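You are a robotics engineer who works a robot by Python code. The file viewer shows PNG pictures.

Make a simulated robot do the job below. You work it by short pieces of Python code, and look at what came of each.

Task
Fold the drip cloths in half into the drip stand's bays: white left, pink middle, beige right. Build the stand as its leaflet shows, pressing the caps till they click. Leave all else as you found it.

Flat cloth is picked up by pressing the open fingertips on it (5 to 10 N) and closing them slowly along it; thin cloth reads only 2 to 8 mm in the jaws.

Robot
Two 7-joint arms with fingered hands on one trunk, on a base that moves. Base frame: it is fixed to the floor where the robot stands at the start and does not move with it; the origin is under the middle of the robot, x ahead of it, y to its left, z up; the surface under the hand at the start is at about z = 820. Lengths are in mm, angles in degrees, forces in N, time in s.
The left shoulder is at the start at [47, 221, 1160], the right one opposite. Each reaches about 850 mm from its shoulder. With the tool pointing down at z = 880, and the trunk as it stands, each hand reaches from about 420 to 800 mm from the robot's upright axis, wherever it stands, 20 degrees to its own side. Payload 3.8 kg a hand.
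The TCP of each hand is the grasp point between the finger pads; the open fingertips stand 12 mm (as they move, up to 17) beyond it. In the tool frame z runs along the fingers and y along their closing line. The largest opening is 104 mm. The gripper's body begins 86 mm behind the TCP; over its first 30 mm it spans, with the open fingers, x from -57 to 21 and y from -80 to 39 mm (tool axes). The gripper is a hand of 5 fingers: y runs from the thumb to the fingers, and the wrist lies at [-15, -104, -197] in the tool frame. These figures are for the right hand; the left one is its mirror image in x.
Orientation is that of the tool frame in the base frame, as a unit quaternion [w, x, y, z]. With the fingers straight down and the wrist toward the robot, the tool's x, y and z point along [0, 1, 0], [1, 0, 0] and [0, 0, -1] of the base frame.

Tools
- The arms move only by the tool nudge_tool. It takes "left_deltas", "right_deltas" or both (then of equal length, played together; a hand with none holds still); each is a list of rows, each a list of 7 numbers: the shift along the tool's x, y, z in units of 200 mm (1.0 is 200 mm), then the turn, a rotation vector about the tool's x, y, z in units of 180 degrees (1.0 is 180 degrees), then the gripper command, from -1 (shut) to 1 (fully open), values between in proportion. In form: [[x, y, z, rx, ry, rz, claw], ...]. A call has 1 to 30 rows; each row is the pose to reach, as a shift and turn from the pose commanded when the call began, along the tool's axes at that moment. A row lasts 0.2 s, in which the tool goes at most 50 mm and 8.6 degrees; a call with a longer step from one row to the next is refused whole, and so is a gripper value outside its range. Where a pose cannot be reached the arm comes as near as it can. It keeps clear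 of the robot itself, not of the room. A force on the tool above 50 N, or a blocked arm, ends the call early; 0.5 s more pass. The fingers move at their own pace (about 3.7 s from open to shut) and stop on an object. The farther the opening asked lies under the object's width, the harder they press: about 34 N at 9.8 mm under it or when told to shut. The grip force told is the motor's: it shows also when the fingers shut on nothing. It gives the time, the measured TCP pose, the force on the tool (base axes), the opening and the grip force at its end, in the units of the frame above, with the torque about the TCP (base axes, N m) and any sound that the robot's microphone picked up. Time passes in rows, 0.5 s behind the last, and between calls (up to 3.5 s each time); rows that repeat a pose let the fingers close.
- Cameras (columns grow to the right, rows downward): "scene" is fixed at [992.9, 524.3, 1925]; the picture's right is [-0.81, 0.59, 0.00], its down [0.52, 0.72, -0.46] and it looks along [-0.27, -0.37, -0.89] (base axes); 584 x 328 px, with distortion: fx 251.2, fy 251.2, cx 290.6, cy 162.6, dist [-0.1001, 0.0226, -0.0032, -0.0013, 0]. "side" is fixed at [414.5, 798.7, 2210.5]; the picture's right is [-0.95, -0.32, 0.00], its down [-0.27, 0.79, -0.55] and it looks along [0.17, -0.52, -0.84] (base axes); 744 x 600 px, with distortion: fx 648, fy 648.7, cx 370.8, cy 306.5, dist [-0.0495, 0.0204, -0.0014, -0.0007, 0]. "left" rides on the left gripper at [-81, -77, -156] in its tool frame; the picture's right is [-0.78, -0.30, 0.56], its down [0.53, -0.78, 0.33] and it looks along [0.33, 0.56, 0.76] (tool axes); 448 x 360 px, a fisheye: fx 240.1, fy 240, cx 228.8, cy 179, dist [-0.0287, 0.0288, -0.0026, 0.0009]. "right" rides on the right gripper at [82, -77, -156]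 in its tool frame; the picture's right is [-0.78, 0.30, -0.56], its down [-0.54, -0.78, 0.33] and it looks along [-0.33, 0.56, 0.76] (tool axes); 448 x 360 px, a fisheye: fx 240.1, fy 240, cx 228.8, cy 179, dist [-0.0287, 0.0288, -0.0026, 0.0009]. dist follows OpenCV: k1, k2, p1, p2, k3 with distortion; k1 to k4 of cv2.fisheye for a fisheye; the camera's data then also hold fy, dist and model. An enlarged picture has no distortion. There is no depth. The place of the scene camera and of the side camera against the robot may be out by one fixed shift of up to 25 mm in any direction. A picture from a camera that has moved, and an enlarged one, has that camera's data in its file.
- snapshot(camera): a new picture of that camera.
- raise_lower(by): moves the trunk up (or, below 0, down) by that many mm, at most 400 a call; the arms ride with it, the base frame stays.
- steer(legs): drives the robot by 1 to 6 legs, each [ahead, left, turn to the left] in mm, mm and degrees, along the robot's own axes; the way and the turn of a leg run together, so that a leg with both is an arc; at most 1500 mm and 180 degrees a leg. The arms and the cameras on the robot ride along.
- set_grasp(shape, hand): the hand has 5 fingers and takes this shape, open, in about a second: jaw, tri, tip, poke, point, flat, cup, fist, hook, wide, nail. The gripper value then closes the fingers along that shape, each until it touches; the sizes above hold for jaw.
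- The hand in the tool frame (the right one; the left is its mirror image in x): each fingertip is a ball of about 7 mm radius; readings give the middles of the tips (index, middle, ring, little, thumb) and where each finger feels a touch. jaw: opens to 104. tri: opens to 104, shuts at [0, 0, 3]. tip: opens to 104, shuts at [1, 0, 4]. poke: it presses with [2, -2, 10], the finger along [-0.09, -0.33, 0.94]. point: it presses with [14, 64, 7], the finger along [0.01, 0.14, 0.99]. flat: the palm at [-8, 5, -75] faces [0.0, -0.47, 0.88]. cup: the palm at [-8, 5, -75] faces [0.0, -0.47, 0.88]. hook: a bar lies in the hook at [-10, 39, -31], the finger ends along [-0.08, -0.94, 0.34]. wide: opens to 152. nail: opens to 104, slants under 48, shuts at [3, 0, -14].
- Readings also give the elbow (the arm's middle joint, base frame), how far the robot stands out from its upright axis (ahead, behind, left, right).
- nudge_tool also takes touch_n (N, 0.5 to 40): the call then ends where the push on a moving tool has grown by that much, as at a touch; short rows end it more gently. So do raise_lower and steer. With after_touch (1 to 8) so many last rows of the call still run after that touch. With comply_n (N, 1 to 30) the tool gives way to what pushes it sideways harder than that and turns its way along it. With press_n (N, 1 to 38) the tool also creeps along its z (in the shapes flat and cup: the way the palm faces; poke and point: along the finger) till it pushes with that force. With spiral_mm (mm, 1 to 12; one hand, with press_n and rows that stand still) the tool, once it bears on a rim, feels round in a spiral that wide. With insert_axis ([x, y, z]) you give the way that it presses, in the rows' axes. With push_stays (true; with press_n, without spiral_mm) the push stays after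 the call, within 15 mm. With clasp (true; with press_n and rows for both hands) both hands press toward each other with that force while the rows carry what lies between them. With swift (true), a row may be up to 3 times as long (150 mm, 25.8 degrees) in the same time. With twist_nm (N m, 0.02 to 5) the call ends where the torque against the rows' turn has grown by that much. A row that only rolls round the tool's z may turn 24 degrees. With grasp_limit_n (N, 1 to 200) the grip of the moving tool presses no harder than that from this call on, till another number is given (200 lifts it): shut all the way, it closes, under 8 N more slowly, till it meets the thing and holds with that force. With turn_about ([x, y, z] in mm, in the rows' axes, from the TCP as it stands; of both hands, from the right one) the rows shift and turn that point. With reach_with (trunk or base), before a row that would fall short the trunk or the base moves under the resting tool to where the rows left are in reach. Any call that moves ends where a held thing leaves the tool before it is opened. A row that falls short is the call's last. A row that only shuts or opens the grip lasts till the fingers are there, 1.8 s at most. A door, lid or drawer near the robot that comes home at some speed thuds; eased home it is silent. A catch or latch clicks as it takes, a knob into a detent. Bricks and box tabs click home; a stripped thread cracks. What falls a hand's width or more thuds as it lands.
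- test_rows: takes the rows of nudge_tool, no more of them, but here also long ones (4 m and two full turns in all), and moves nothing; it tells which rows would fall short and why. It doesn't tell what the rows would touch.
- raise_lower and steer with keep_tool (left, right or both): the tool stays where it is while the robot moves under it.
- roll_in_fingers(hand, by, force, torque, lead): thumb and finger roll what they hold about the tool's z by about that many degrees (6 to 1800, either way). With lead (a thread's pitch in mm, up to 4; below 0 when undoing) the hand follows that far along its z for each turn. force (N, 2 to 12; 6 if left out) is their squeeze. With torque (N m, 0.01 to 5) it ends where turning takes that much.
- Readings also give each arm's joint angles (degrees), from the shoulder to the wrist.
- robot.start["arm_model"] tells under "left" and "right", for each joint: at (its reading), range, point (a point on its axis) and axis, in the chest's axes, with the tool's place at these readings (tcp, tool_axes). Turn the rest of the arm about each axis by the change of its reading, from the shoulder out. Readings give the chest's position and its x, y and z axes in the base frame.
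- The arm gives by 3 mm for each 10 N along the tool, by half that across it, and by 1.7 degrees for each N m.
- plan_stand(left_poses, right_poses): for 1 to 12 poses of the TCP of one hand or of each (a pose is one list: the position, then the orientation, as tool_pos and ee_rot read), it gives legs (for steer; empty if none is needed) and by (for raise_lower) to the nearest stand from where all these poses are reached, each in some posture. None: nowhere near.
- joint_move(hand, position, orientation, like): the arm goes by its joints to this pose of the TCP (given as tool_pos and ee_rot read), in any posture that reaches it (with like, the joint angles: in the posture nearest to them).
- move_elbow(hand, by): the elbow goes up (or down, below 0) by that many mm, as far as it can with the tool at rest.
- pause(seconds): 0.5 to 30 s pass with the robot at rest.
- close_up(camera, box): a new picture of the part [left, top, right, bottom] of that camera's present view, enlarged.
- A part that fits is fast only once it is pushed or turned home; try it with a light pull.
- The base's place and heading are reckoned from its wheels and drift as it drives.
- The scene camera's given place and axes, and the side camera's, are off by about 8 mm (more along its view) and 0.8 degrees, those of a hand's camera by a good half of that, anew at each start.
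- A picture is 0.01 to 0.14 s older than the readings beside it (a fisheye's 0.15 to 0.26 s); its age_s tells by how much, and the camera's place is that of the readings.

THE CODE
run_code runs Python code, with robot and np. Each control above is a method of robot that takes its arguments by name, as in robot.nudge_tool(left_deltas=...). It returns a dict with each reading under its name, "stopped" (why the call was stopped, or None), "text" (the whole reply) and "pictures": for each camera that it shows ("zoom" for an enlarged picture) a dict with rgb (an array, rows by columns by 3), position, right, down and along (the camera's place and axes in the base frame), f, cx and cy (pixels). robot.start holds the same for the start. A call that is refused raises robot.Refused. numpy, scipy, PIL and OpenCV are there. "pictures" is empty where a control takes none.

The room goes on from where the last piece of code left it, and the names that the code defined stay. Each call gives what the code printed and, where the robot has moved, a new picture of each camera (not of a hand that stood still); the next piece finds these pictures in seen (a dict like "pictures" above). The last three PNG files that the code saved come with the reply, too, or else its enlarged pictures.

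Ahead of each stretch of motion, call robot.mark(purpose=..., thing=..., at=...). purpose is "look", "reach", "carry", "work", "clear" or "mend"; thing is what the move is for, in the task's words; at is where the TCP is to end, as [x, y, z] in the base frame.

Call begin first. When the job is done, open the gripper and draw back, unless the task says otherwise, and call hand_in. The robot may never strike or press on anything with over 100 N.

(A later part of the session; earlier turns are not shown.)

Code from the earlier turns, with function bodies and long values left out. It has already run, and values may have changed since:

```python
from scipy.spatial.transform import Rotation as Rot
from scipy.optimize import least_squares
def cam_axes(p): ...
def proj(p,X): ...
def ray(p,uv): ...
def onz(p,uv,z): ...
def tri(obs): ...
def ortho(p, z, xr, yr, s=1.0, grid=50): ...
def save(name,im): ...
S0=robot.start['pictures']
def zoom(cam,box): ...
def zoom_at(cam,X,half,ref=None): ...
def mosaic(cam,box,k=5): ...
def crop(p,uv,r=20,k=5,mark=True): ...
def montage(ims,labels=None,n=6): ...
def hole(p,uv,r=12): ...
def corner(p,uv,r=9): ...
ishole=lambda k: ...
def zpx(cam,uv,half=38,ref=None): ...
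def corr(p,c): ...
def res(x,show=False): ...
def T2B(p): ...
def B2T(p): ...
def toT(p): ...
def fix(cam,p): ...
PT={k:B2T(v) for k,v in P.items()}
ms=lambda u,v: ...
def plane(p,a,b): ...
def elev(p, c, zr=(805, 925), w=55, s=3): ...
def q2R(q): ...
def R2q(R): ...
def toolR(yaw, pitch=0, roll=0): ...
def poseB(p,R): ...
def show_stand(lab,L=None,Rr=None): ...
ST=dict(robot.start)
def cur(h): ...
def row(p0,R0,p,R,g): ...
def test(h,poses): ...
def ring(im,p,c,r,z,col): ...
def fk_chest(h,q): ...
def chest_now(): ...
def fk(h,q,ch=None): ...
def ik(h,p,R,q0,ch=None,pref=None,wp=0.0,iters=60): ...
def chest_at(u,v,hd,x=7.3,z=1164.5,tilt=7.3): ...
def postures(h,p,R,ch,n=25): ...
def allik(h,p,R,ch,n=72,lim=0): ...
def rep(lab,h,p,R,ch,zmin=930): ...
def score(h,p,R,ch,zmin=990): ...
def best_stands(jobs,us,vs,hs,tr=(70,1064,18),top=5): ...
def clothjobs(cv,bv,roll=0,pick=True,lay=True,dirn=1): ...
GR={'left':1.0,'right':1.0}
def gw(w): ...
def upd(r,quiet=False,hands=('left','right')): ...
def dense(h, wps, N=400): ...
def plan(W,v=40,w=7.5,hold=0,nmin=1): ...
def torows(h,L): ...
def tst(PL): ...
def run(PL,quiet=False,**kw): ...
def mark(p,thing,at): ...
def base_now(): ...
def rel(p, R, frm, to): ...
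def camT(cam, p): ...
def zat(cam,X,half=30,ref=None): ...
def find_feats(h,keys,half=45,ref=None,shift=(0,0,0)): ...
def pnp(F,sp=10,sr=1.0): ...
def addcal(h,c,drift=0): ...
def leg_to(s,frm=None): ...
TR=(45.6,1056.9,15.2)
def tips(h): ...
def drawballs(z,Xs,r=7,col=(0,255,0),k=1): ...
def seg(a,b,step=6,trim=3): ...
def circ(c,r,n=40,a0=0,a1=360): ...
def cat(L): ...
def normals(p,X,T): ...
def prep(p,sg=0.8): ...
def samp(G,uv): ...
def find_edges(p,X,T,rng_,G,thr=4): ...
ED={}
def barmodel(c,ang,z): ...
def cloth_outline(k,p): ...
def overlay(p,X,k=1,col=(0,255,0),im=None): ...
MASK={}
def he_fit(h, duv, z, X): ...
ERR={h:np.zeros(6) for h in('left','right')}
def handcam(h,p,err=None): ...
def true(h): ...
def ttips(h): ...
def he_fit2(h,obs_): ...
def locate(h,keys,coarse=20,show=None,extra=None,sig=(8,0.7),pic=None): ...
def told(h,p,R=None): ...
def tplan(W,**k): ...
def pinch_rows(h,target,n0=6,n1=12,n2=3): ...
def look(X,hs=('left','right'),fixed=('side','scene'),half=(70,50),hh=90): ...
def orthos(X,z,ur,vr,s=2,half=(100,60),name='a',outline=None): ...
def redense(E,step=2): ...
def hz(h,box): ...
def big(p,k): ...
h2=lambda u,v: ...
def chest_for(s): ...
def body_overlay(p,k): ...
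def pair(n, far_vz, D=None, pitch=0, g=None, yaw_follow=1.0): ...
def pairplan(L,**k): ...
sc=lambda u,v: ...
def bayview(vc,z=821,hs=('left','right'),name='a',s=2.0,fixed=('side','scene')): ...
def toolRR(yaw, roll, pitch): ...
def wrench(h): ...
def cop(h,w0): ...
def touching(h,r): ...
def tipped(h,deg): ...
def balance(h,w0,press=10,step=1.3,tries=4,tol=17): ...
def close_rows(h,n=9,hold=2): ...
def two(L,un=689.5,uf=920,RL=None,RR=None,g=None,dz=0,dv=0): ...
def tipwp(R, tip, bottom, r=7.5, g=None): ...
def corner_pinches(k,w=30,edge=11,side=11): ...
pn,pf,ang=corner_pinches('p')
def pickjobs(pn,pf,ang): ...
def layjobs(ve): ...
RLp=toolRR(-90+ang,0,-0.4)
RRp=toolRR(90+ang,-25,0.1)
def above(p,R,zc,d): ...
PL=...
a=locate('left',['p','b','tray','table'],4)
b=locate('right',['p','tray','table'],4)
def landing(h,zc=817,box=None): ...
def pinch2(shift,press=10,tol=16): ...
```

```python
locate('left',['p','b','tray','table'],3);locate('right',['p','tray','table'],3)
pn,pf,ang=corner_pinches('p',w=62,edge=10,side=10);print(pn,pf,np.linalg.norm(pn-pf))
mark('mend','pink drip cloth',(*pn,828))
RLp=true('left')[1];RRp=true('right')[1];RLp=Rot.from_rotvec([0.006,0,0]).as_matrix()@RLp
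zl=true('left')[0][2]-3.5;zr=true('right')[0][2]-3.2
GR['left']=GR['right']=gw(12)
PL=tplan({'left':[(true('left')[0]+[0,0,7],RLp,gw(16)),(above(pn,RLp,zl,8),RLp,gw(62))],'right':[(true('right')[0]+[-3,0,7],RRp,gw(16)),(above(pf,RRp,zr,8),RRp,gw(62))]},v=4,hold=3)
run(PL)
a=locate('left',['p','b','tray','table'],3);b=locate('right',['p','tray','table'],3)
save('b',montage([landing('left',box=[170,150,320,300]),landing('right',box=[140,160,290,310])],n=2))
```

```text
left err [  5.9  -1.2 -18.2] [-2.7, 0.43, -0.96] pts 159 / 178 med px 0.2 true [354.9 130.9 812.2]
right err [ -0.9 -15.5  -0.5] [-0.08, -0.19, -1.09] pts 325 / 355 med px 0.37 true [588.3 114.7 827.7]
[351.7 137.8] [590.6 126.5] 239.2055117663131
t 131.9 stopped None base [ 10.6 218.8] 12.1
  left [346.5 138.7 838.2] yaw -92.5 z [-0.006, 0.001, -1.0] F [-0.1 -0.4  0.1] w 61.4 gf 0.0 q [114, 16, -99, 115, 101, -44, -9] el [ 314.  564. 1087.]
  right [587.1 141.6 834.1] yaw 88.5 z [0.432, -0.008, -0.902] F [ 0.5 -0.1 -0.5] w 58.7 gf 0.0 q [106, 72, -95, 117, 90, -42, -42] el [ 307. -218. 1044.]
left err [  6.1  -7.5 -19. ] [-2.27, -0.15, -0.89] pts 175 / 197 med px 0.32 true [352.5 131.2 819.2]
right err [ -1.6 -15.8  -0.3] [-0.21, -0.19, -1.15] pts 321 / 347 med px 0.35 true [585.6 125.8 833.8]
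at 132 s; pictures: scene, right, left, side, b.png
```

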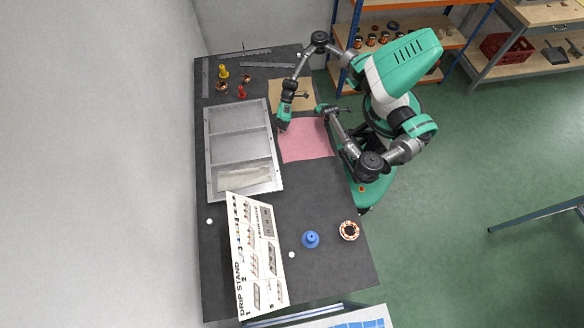

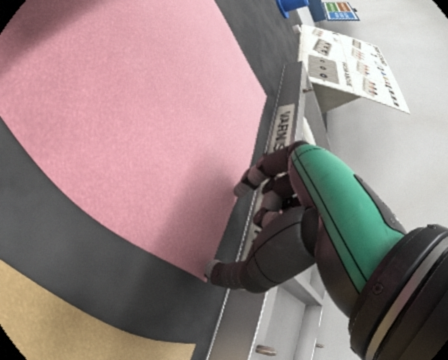

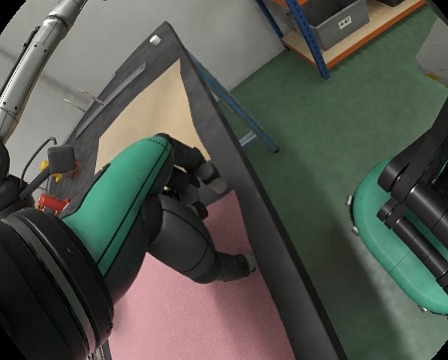

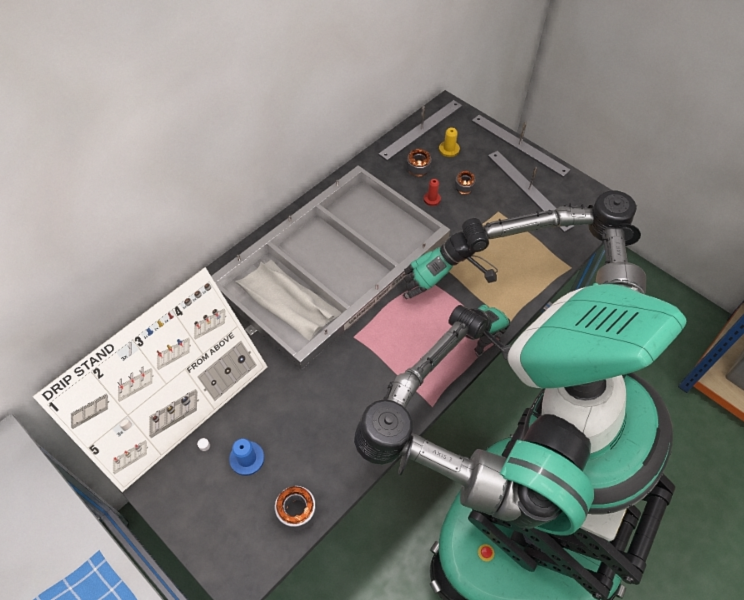

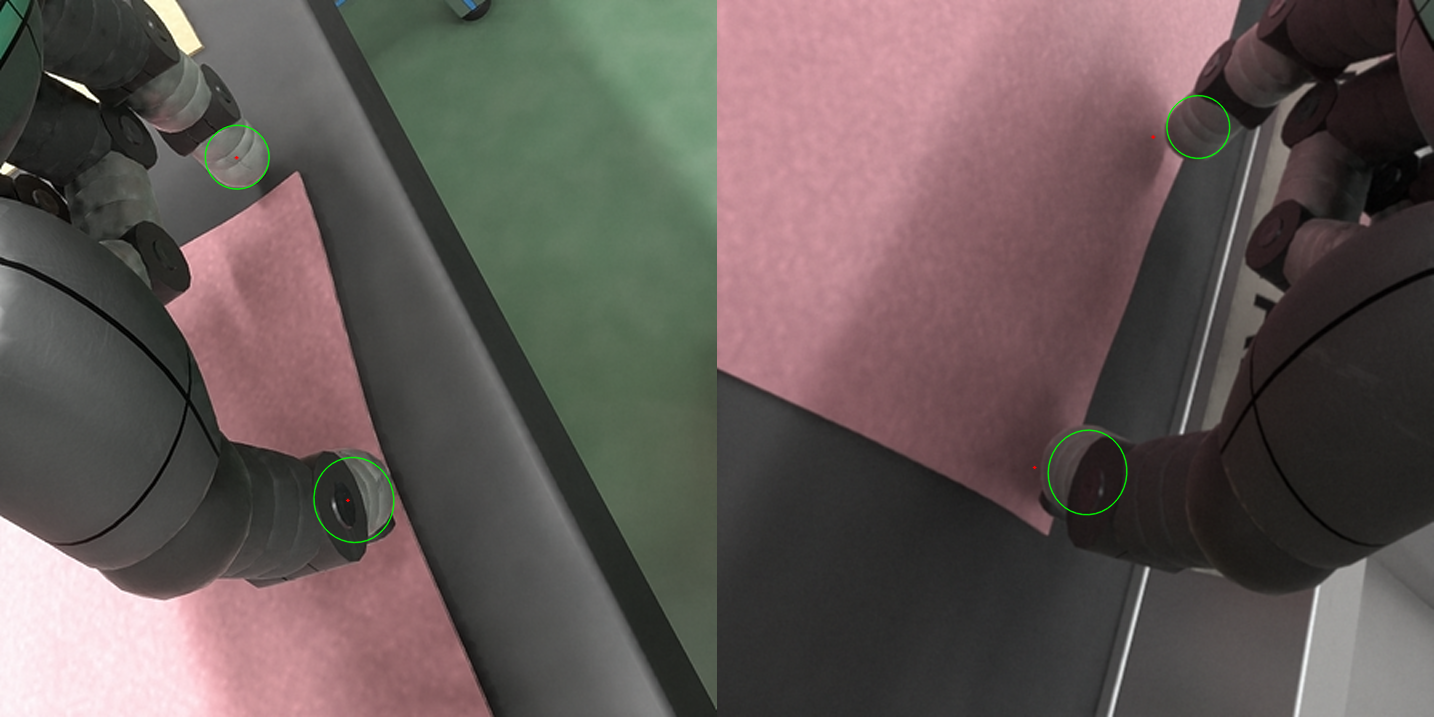

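```python
def locate(h,keys,coarse=20,show=None,extra=None,sig=(5,0.5),pic=None,z0=None):
    raw=pic if pic is not None else robot.snapshot(camera=h)['pictures'][h];seen[h]=raw;G=prep(raw,0.8);X,T=cat([ED[k] for k in keys]);e=ERR[h].copy()
    z0=(-2 if h=='left' else -1) if z0 is None else z0
    q=handcam(h,raw,e);uv,n=normals(q,X,T);ins=(uv[:,0]>5)&(uv[:,0]<442)&(uv[:,1]>5)&(uv[:,1]<354);ins[ins]=MASK[h][uv[ins,1].astype(int),uv[ins,0].astype(int)]>0
    ins&=np.linalg.norm(X-q['position'],axis=1)<750
    if extra is not None: ins&=extra(X,uv)
    X,T,n=X[ins],T[ins],n[ins];wt=np.clip(np.linalg.norm(proj(q,X+T*6)-proj(q,X),axis=1)/4,0.03,2.5)
    if coarse:
        G2=prep(raw,1.3);best=[]
        for da in((-1,-.5,0,.5,1) if coarse>5 else (0,)):
            for du in np.arange(-coarse,coarse+.1,1.5):
                for dv in np.arange(-coarse,coarse+.1,1.5):
                    e2=e+[du,dv,0,0,0,da];u2=proj(handcam(h,raw,e2),X);g=np.sqrt(((samp(G2,u2+n)-samp(G2,u2-n))**2).mean(1));best.append(((np.minimum(g,16)*wt).sum(),e2))
        e=max(best,key=lambda a:a[0])[1]
    ec=e.copy()
    for rg,cs in((4,1.5),(3,0.8),(2,0.5),(2,0.4),(2,0.4)):
        q=handcam(h,raw,e);f,n,ok,b=find_edges(q,X,T,rg,G,3.5);w=np.sqrt(wt*np.minimum(b/12,1))[ok]
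        ff=lambda x:((proj(handcam(h,raw,x),X[ok])-f[ok])*n[ok]).sum(1)
        for _ in range(3):
            wr=1/np.sqrt(1+(ff(e)/cs)**2)
            e=least_squares(lambda x:np.r_[ff(x)*w*wr/0.9,(x[:2]-ec[:2])/sig[0],(x[2]-z0)/2,x[3:5]/0.3,(x[5]-ec[5])/sig[1]],e,method='lm').x
    r=np.abs(ff(e));ERR[h]=e
    print(h,'err',e[:3],e[3:].round(2).tolist(),'pts',ok.sum(),'/',len(X),'med px',np.median(r).round(2),'true',cur(h)[0]+e[:3])
    im=overlay(handcam(h,raw,e),X,2)
    if show: save(show,im)
    return im
ERR['left']=np.array([2.7,-10.8,-2.5,0,0,-0.25])
a=locate('left',['b','table'],3);b=locate('right',['p','b','tray'],3)
z=handcam('left',zoom('left',[170,150,320,300]));print('corner',onz(z,(299/1.6,173/1.6),816.5),onz(z,[(337/1.6,290/1.6),(387/1.6,455/1.6),(430/1.6,570/1.6),(183/1.6,245/1.6)],816.5),ttips('left')[[0,4]])
save('a',montage([a,b],n=2))
```

```text
left err [ 1.9 -9.2 -3.7] [0.11, 0.1, -0.25] pts 140 / 154 med px 0.17 true [348.3 129.5 834.5]
right err [  0.6 -15.3  -1.1] [-0.06, -0.02, -0.85] pts 334 / 369 med px 0.36 true [587.7 126.3 833. ]
corner [[339.8  95.6 816.5]] [[342.7 125.2 816.5]
 [346.9 160.1 816.5]
 [347.9 181.6 816.5]
 [374.2  93.1 816.5]] [[346.3  91.8 830.4]
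 [349.7 168.3 831.7]]
at 132 s; pictures: a.png
```

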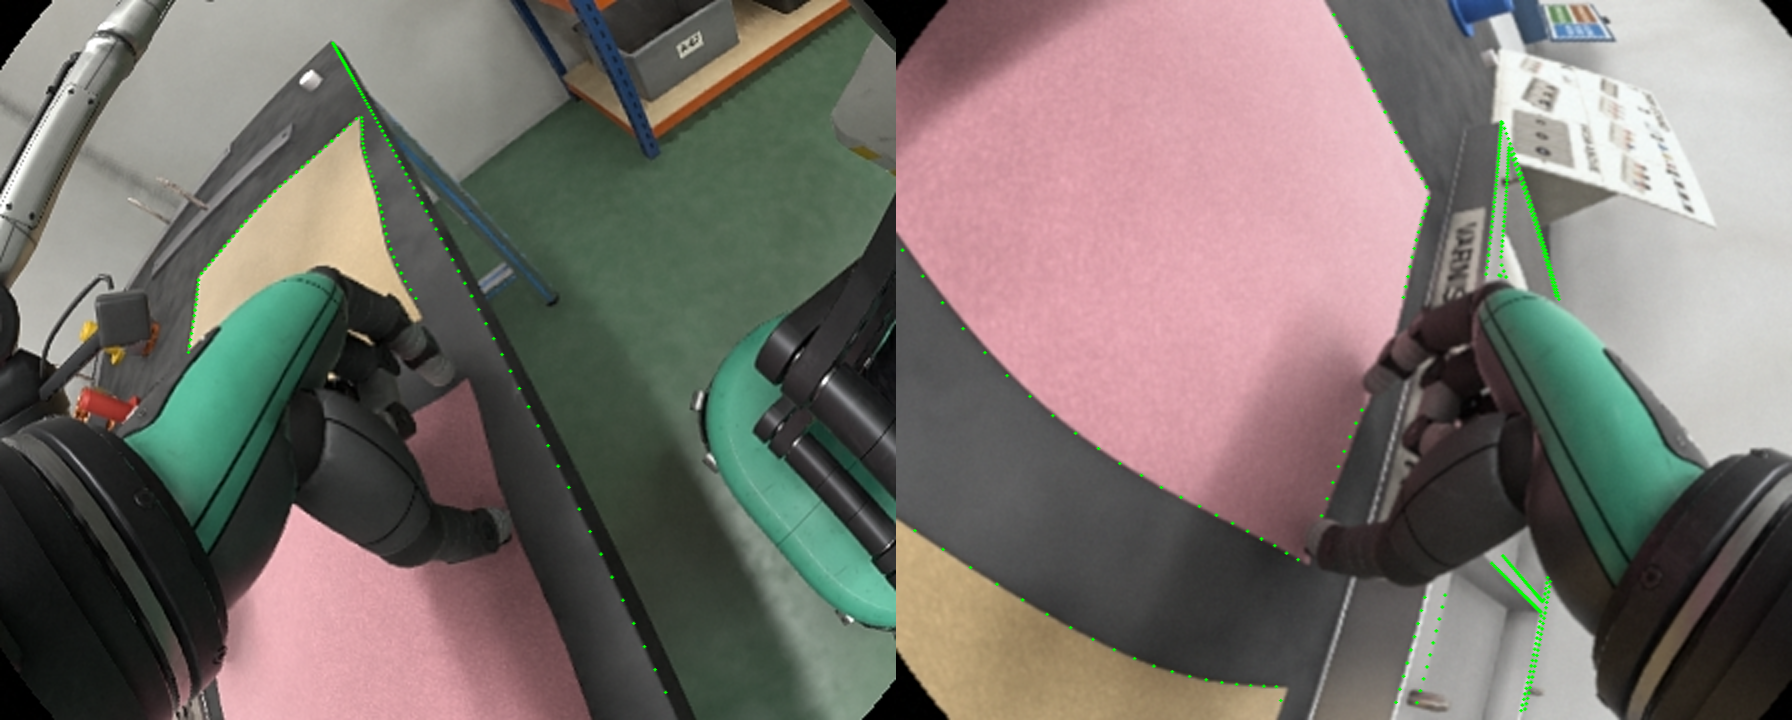

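```python
PL=plan({'left':[(cur('left')[0]+[5.5,13,-1],None,None)],'right':[(cur('right')[0]+[-1.5,0,0],None,None)]},v=8);run(PL,quiet=True)
def pinch2(shift,press=10,tol=20,n=14,lim=14):
    W0={h:wrench(h) for h in shift}
    PL={h:[(cur(h)[0]+shift[h],cur(h)[1],GR[h])]*9 for h in shift};r=run(PL,quiet=True,press_n=press,grasp_limit_n=lim)
    step={h:0.7 for h in shift};last={h:0 for h in shift}
    for i in range(5):
        C={h:cop(h,W0[h]) for h in shift};print({h:np.round(c,1) for h,c in C.items()},{h:cur(h)[1][:,2].round(3).tolist() for h in shift})
        bad=[h for h in shift if abs(C[h][0])>tol or C[h][1]<6]
        if not bad: break
        if i==4: return False
        PL={}
        for h in bad:
            s=np.sign(C[h][0]) if abs(C[h][0])>tol else 0
            if last[h] and s and s!=last[h]: step[h]*=0.5
            last[h]=s or last[h];PL[h]=[(*tipped(h,s*step[h]),GR[h])]*4
        r=run(PL,quiet=True,press_n=press)
    r=run({h:close_rows(h,n,2) for h in shift},press_n=press,grasp_limit_n=lim)
    for h in shift: print(h,np.array(ST[h+'_fingertips'])[[0,4]].tolist(),true(h)[0])
    return True
pinch2({'left':np.array([0,0,-2]),'right':np.array([1,0,-2])})
save('a',montage([big(zoom('left',[170,155,300,285]),1.6),big(zoom('right',[160,155,290,285]),1.6)],n=2))
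```

```text
{'left': array([8.4, 8.6]), 'right': array([-41.1,  10. ])} {'left': [0.0, -0.002, -1.0], 'right': [0.436, -0.017, -0.9]}
{'left': array([26.4,  9.4]), 'right': array([ 1.5, 11.9])} {'left': [0.001, -0.004, -1.0], 'right': [0.435, -0.014, -0.9]}
{'left': array([-6. , 11.1]), 'right': array([3.9, 9. ])} {'left': [-0.004, -0.013, -1.0], 'right': [0.437, -0.012, -0.9]}
t 144.9 stopped None base [ 10.6 218.9] 12.1
  left [351.3 152.4 829.4] yaw -92.2 z [-0.003, -0.015, -1.0] F [ 2.   2.6 10.5] w 9.7 gf 13.0 q [112, 18, -99, 116, 100, -44, -12] el [ 310.  577. 1076.]
  right [591.2 145.6 828.2] yaw 88.9 z [0.439, -0.005, -0.898] F [-0.4  5.3 12.4] w 11.8 gf 13.9 q [104, 71, -95, 116, 90, -40, -42] el [ 311. -215. 1042.]
  >> left_touch: [-, -, -, -, [-1.0, -10.0, 11.1]]
  >> right_touch: [[3.6, 12.0, 10.8], -, -, -, -]
left [[-2.3, 6.3, 1.8], [2.6, -8.0, 1.2]] [353.1 143.2 825.7]
right [[1.2, 11.1, 2.9], [1.0, -3.7, -0.1]] [591.8 130.3 827.1]
at 145 s; pictures: scene, right, left, side, a.png
```

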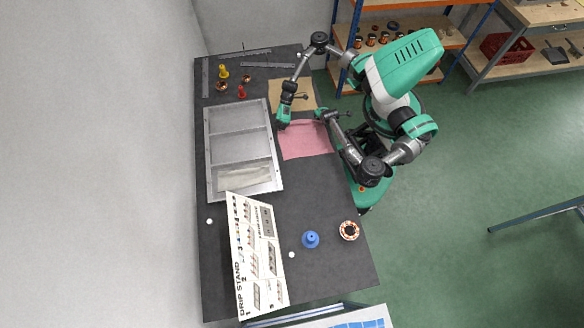

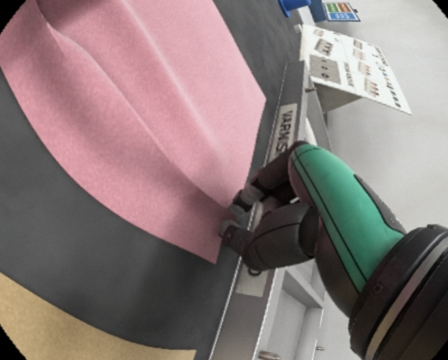

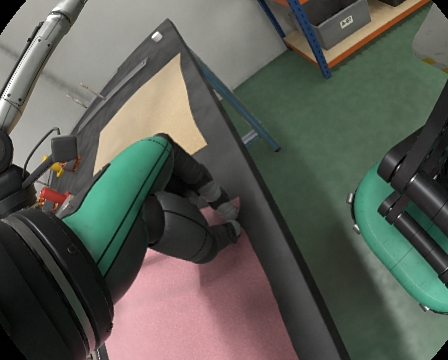

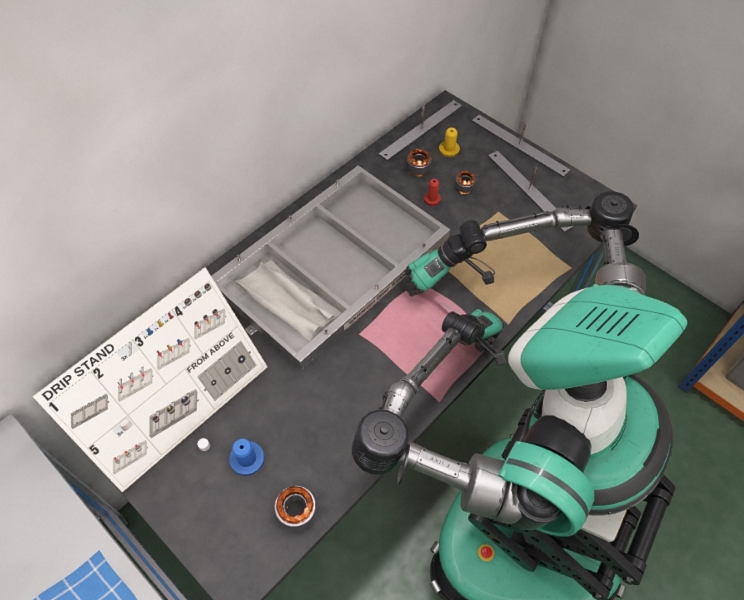

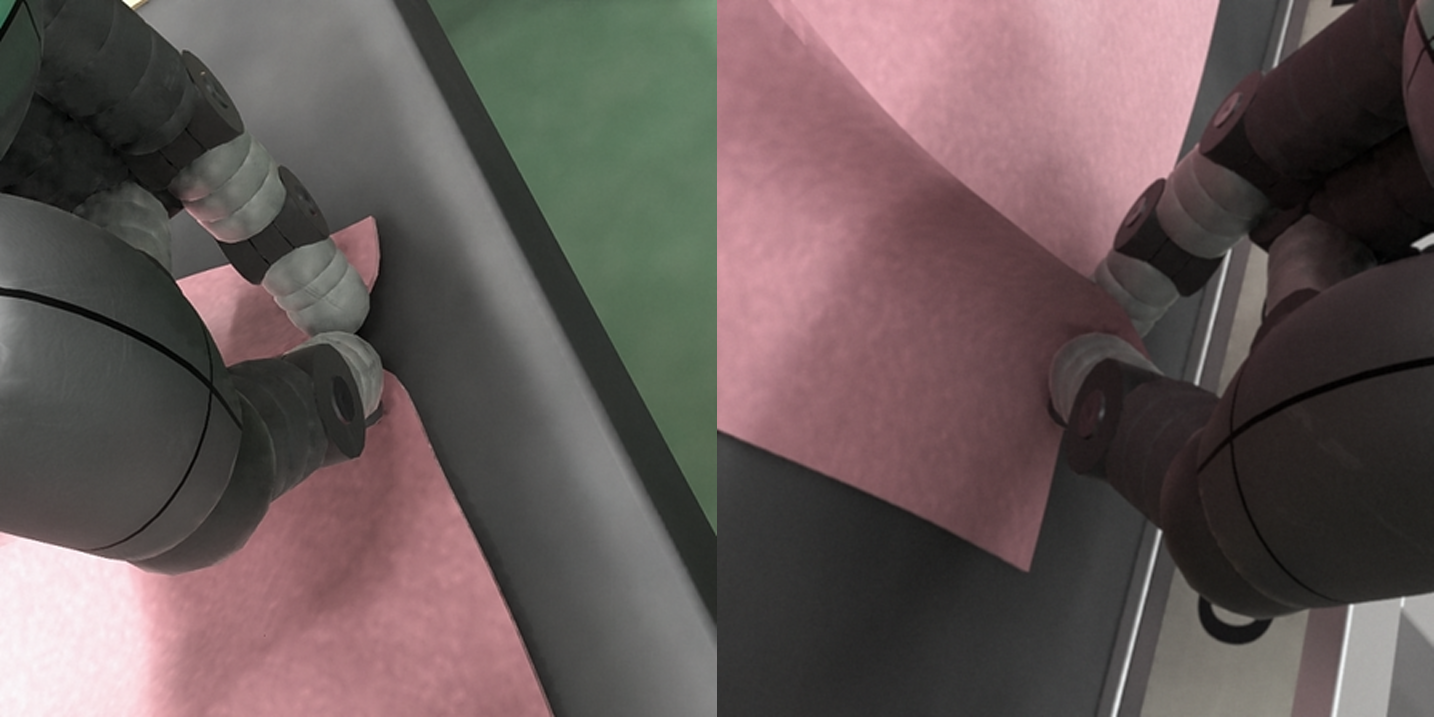

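```python
mark('carry','pink drip cloth',(687,150,1060))
l0,r0=true('left')[0],true('right')[0]
PL=tplan({'left':[(l0+[1,0,12],None,None),(l0+[2,2,50],None,None)],'right':[(r0+[-1,0,12],None,None),(r0+[-2,8,49],None,None)]},v=8,hold=1)
r=run(PL,grasp_limit_n=10)
for h in('left','right'): print(h,np.array(ST[h+'_fingertips'])[[0,4]].tolist())
save('a',montage([big(zoom('left',[170,155,300,285]),1.6),big(zoom('right',[160,155,290,285]),1.6)],n=2))
```

```text
t 146.1 stopped stopped in row 5 (left hand): the held thing left the tool; the commanded pose is now the measured one base [ 10.6 218.8] 12.1
  left [352.9 151.9 851.8] yaw -92.3 z [-0.006, -0.009, -1.0] F [-0.   0.1  0.5] w 0.0 gf 3.2 q [114, 19, -96, 116, 103, -46, -12] el [ 308.  579. 1083.]
  right [590.9 143.5 846.9] yaw 88.6 z [0.432, -0.019, -0.902] F [ 0.5  0.1 -0.8] w 6.7 gf 4.4 q [106, 72, -93, 116, 91, -44, -42] el [ 311. -215. 1046.]
  >> stopped in row 5 (left hand): the held thing left the tool; the commanded pose is now the measured one
left [[-0.8, 7.0, 5.1], [1.8, -6.2, 2.4]]
right [[1.7, 8.6, 3.6], [0.7, -6.5, 2.1]]
at 146 s; pictures: scene, right, left, side, a.png
```

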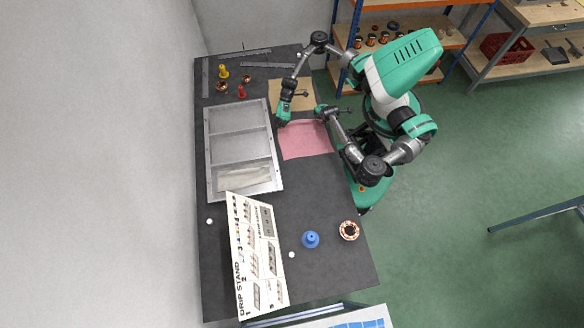

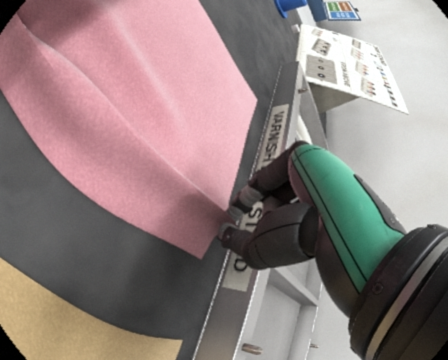

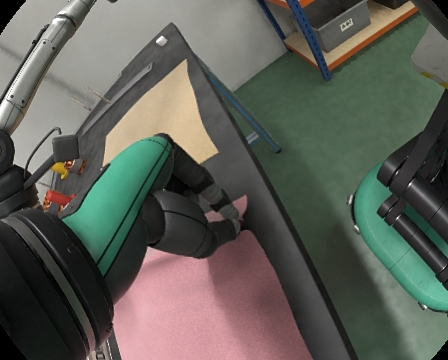

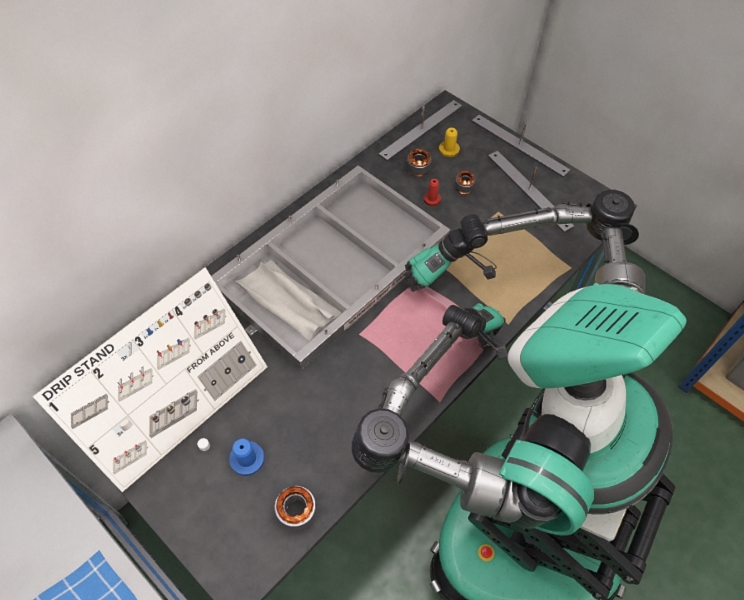

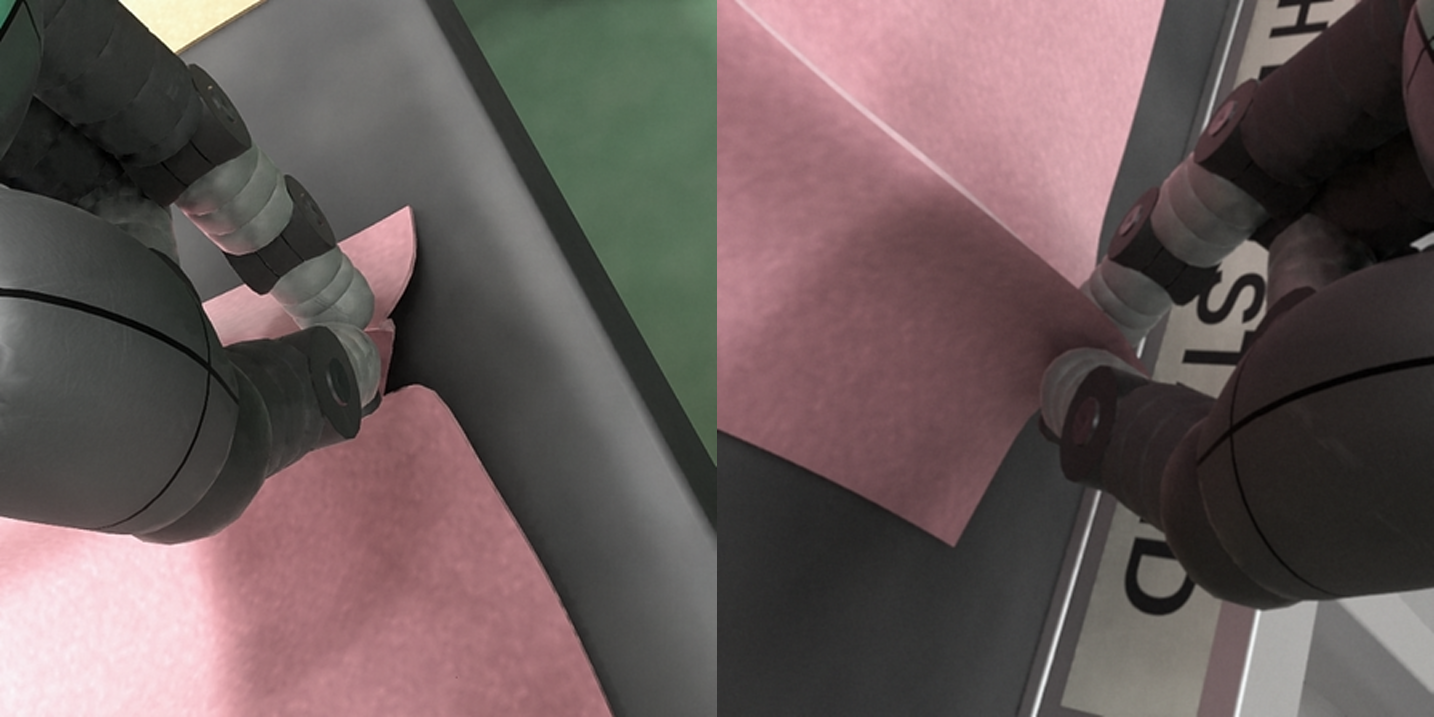

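```python
GR['right']=-1.0
l0=true('left')[0];print(l0)
mark('mend','pink drip cloth',(l0[0]+7,l0[1],829))
r=upd(robot.set_grasp(shape='jaw',hand='left'),hands=('left',));GR['left']=1.0
a=locate('left',['b','table'],3)
z=handcam('left',zoom('left',[170,155,300,285]));zs=zat('side',np.array([350,143,825.]),30,S0['side']);zc=zat('scene',np.array([400,143,825.]),25,S0['scene'])
save('a',montage([big(z,1.35),zs['rgb']],n=2));save('b',big(zc,1.6))
```

```text
[354.7 142.7 848.1]
t 147.0 stopped None base [ 10.6 218.8] 12.1
  left [352.9 151.8 851.6] yaw -92.4 z [-0.008, -0.01, -1.0] F [-0.1  0.2 -0.1] w 98.0 gf 0.0 q [114, 19, -96, 115, 103, -46, -12] el [ 308.  579. 1083.]
left err [  1.7 -10.   -3.8] [0.15, 0.05, -0.26] pts 152 / 155 med px 0.19 true [354.6 141.8 847.8]
at 147 s; pictures: scene, right, left, side, a.png, b.png
```

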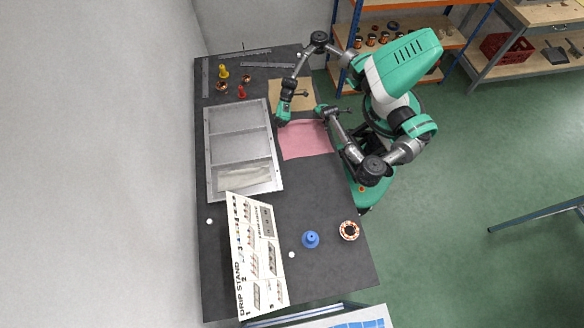

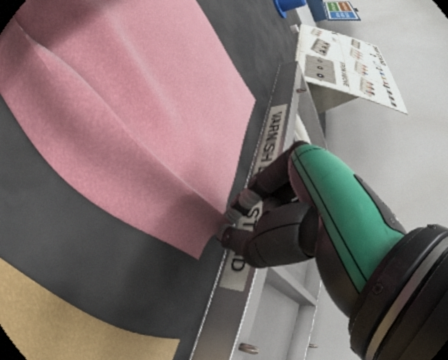

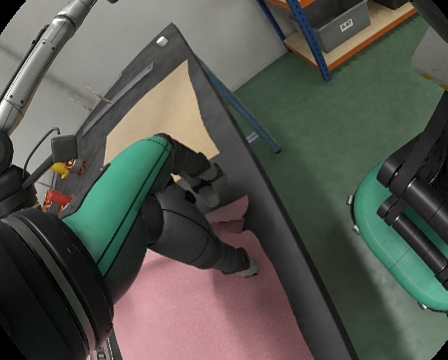

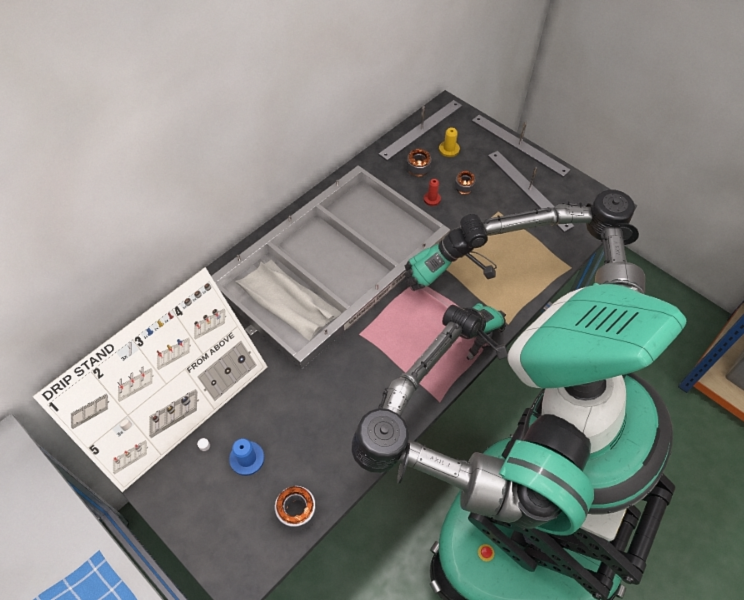

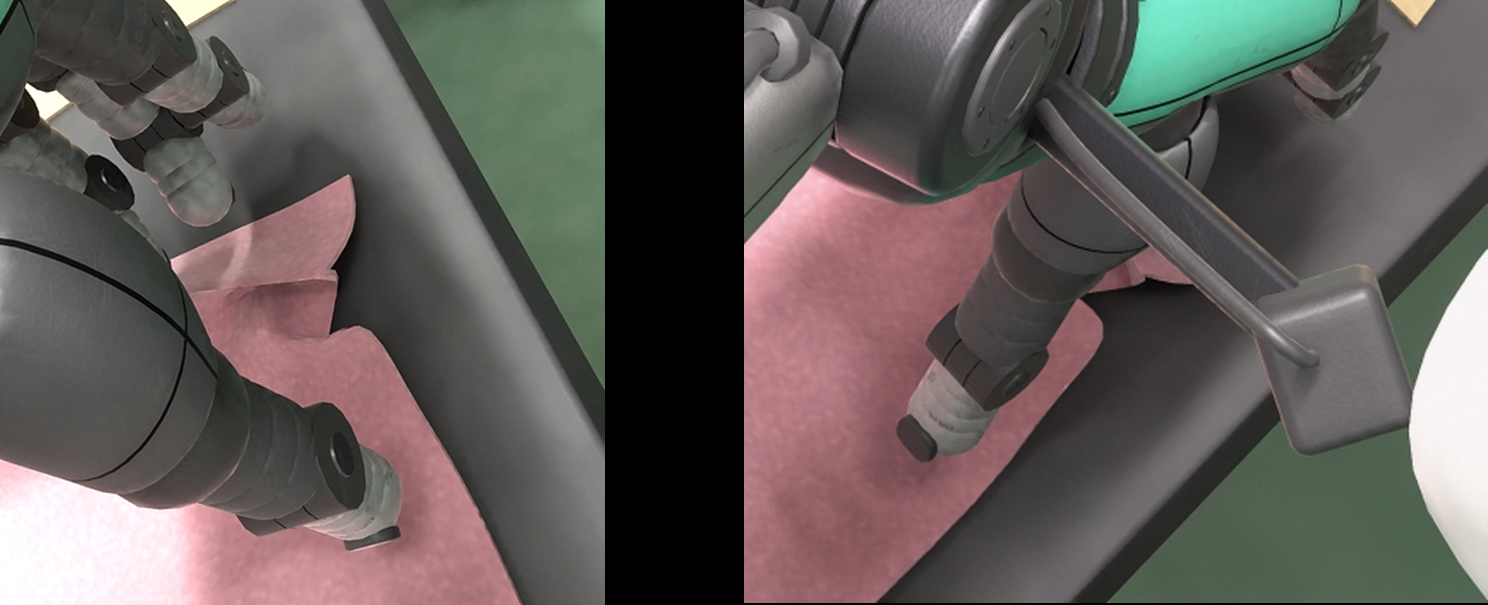

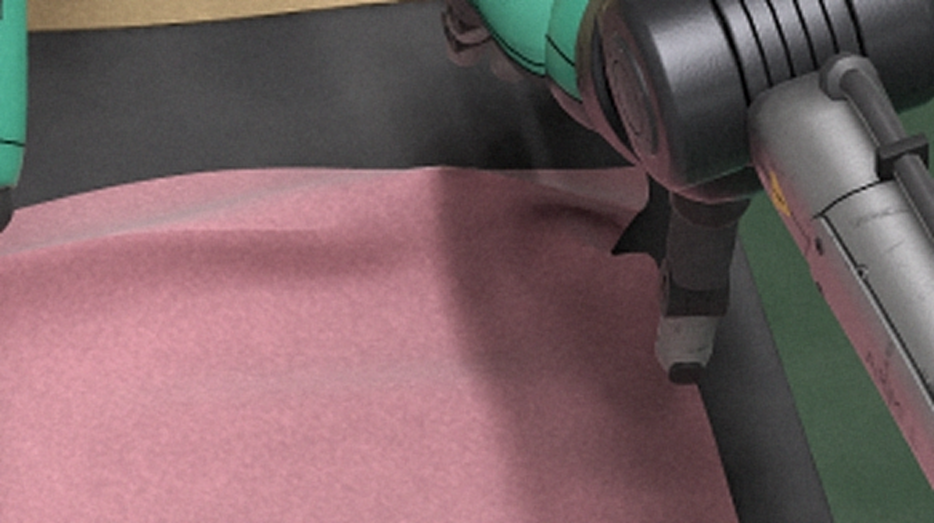

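```python
print('crest',tri([(z,(333/1.35,272/1.35)),(zs,(397,283))]),'foot',tri([(z,(329/1.35,335/1.35)),(zs,(339,296)),(zc,(612/1.6,253/1.6))]))
print('crest2',tri([(z,(333/1.35,272/1.35)),(zc,(652/1.6,212/1.6))]),'corner',onz(z,(350/1.35,175/1.35),818))
for zz in(825,835,845): print(zz,onz(z,[(333/1.35,272/1.35),(190/1.35,292/1.35)],zz))
```

```text
crest (array([346.7, 141.5, 836.4]), [np.float64(0.5544342440622112), np.float64(0.5544342440621488)]) foot (array([357.9, 145.1, 822.4]), [np.float64(1.2078991209780956), np.float64(1.644105531910186), np.float64(0.5398304780422989)])
crest2 (array([347.3, 140.9, 834.8]), [np.float64(0.7610840363019987), np.float64(0.7610840363019695)]) corner [[341.2 113.4 818. ]]
825 [[351.5 135.1 825. ]
 [386.4 119.2 825. ]]
835 [[347.5 140.2 835. ]
 [380.5 125.2 835. ]]
845 [[343.5 145.3 845. ]
 [374.6 131.2 845. ]]
at 147 s; pictures: none, as the robot has not moved
```

```python
RLj=toolRR(-100,0,0.6)
PL=tplan({'left':[((362,137,846),RLj,gw(34)),((363,136,832),RLj,gw(34))]},v=4,hold=3);PL['left']=[(p,R,gw(34)) for p,R,g in PL['left']]
run(PL,grasp_limit_n=200)
p,R=cur('left');r=run({'left':[(p,R,gw(34))]*6+close_rows('left',7,3)},press_n=6,grasp_limit_n=25);print(ST['left_fingertips'])
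save('a',montage([big(zoom('left',[170,155,300,285]),1.6),big(zoom('right',[160,155,290,285]),1.6)],n=2))
```

```text
t 149.2 stopped None base [ 10.6 218.8] 12.1
  left [361.  146.7 836.4] yaw -99.5 z [0.002, -0.012, -1.0] F [0.6 0.1 0.3] w 34.6 gf 0.1 q [109, 17, -95, 110, 106, -50, -24] el [ 315.  569. 1061.]
t 153.5 stopped None base [ 10.5 218.9] 12.1
  left [359.7 145.2 830.6] yaw -99.7 z [0.0, -0.018, -1.0] F [-2.7 -1.   7. ] w 5.1 gf 25.3 q [108, 17, -96, 110, 105, -49, -24] el [ 315.  568. 1056.]
[[-4.0, 9.4, 3.6], [11.6, 11.3, 3.7], [27.6, 5.6, 2.0], [42.9, 7.7, -12.5], [0.5, -2.6, -0.3]]
at 154 s; pictures: scene, left, side, a.png
```

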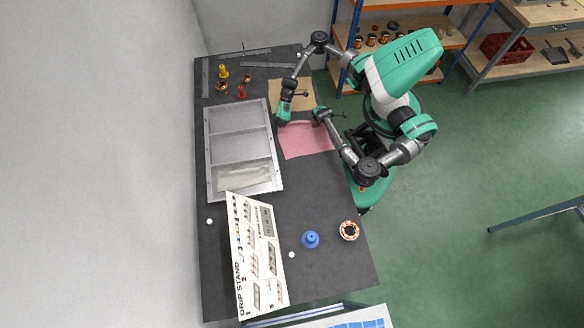

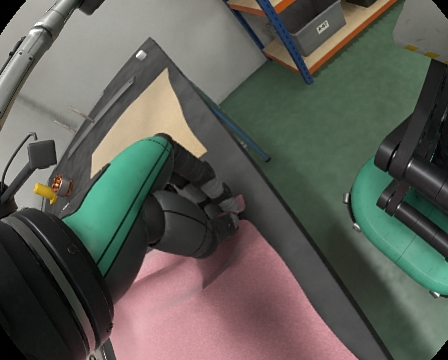

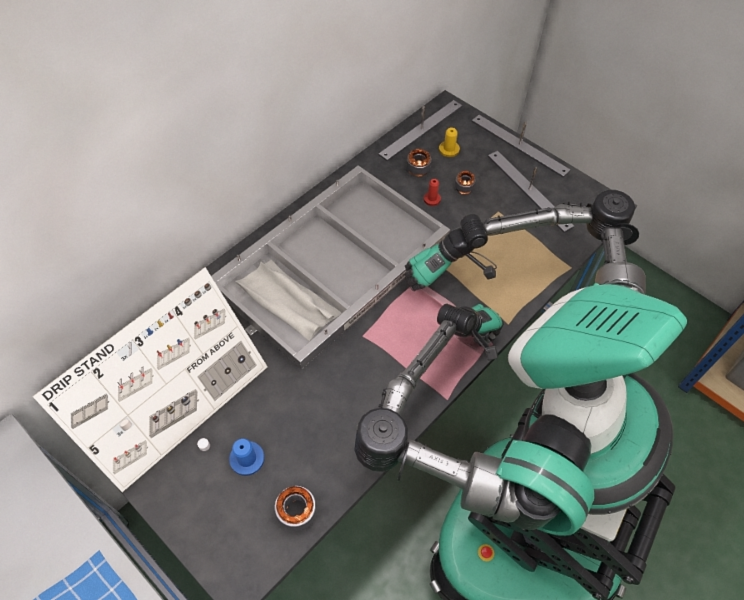

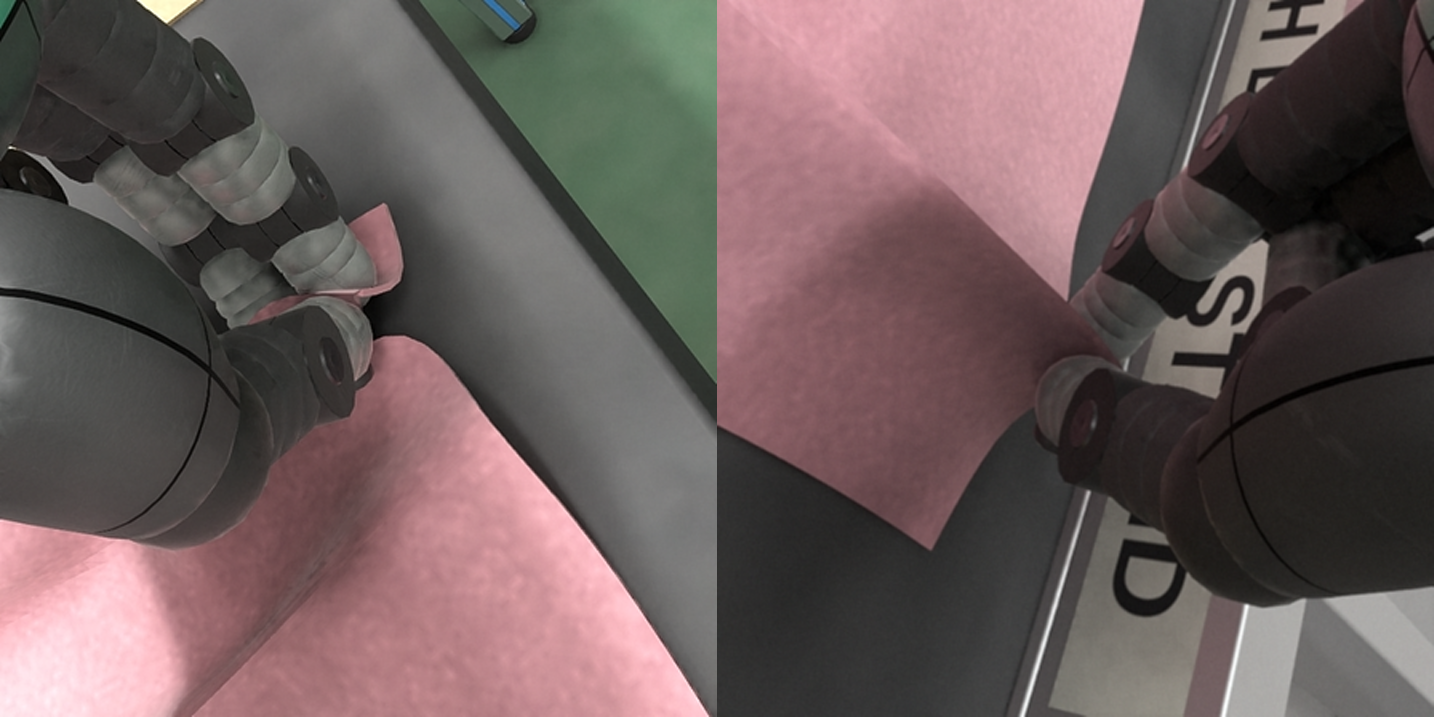

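```python
mark('carry','pink drip cloth',(692,150,1060))
l0,r0=true('left')[0],true('right')[0];print(l0,r0)
RLh=toolR(-94);RRh=toolR(90,0,-25)
PL=tplan({'left':[(l0+[1,0,25],None,None),((366,142,900),RLh,None),((380,148,1088),RLh,None)],'right':[(r0+[0,2,8],None,None),((593,140,900),RRh,None),((607,148,1088),RRh,None)]},v=14,hold=2)
if tst(PL): r=run(PL)
look((490,150,960),half=(100,60),hh=140)
```

```text
[361.4 135.2 826.8] [590.5 128.3 846.3]
test 23 rows: every row is in reach
t 158.9 stopped None base [ 10.6 218.8] 12.1
  left [ 380.3  157.8 1088.1] yaw -93.8 z [-0.001, 0.004, -1.0] F [-0.1 -0.  -0.3] w 3.2 gf 24.8 q [128, 14, -74, 93, 127, -74, -19] el [ 294.  549. 1169.]
  right [ 607.7  163.2 1088.2] yaw 90.8 z [0.424, 0.005, -0.906] F [ 0.7  0.4 -0.7] w 3.4 gf 4.8 q [126, 56, -79, 95, 110, -73, -43] el [ 352. -165. 1119.]
at 161 s; pictures: scene, right, left, side, v1.png, v2.png
```

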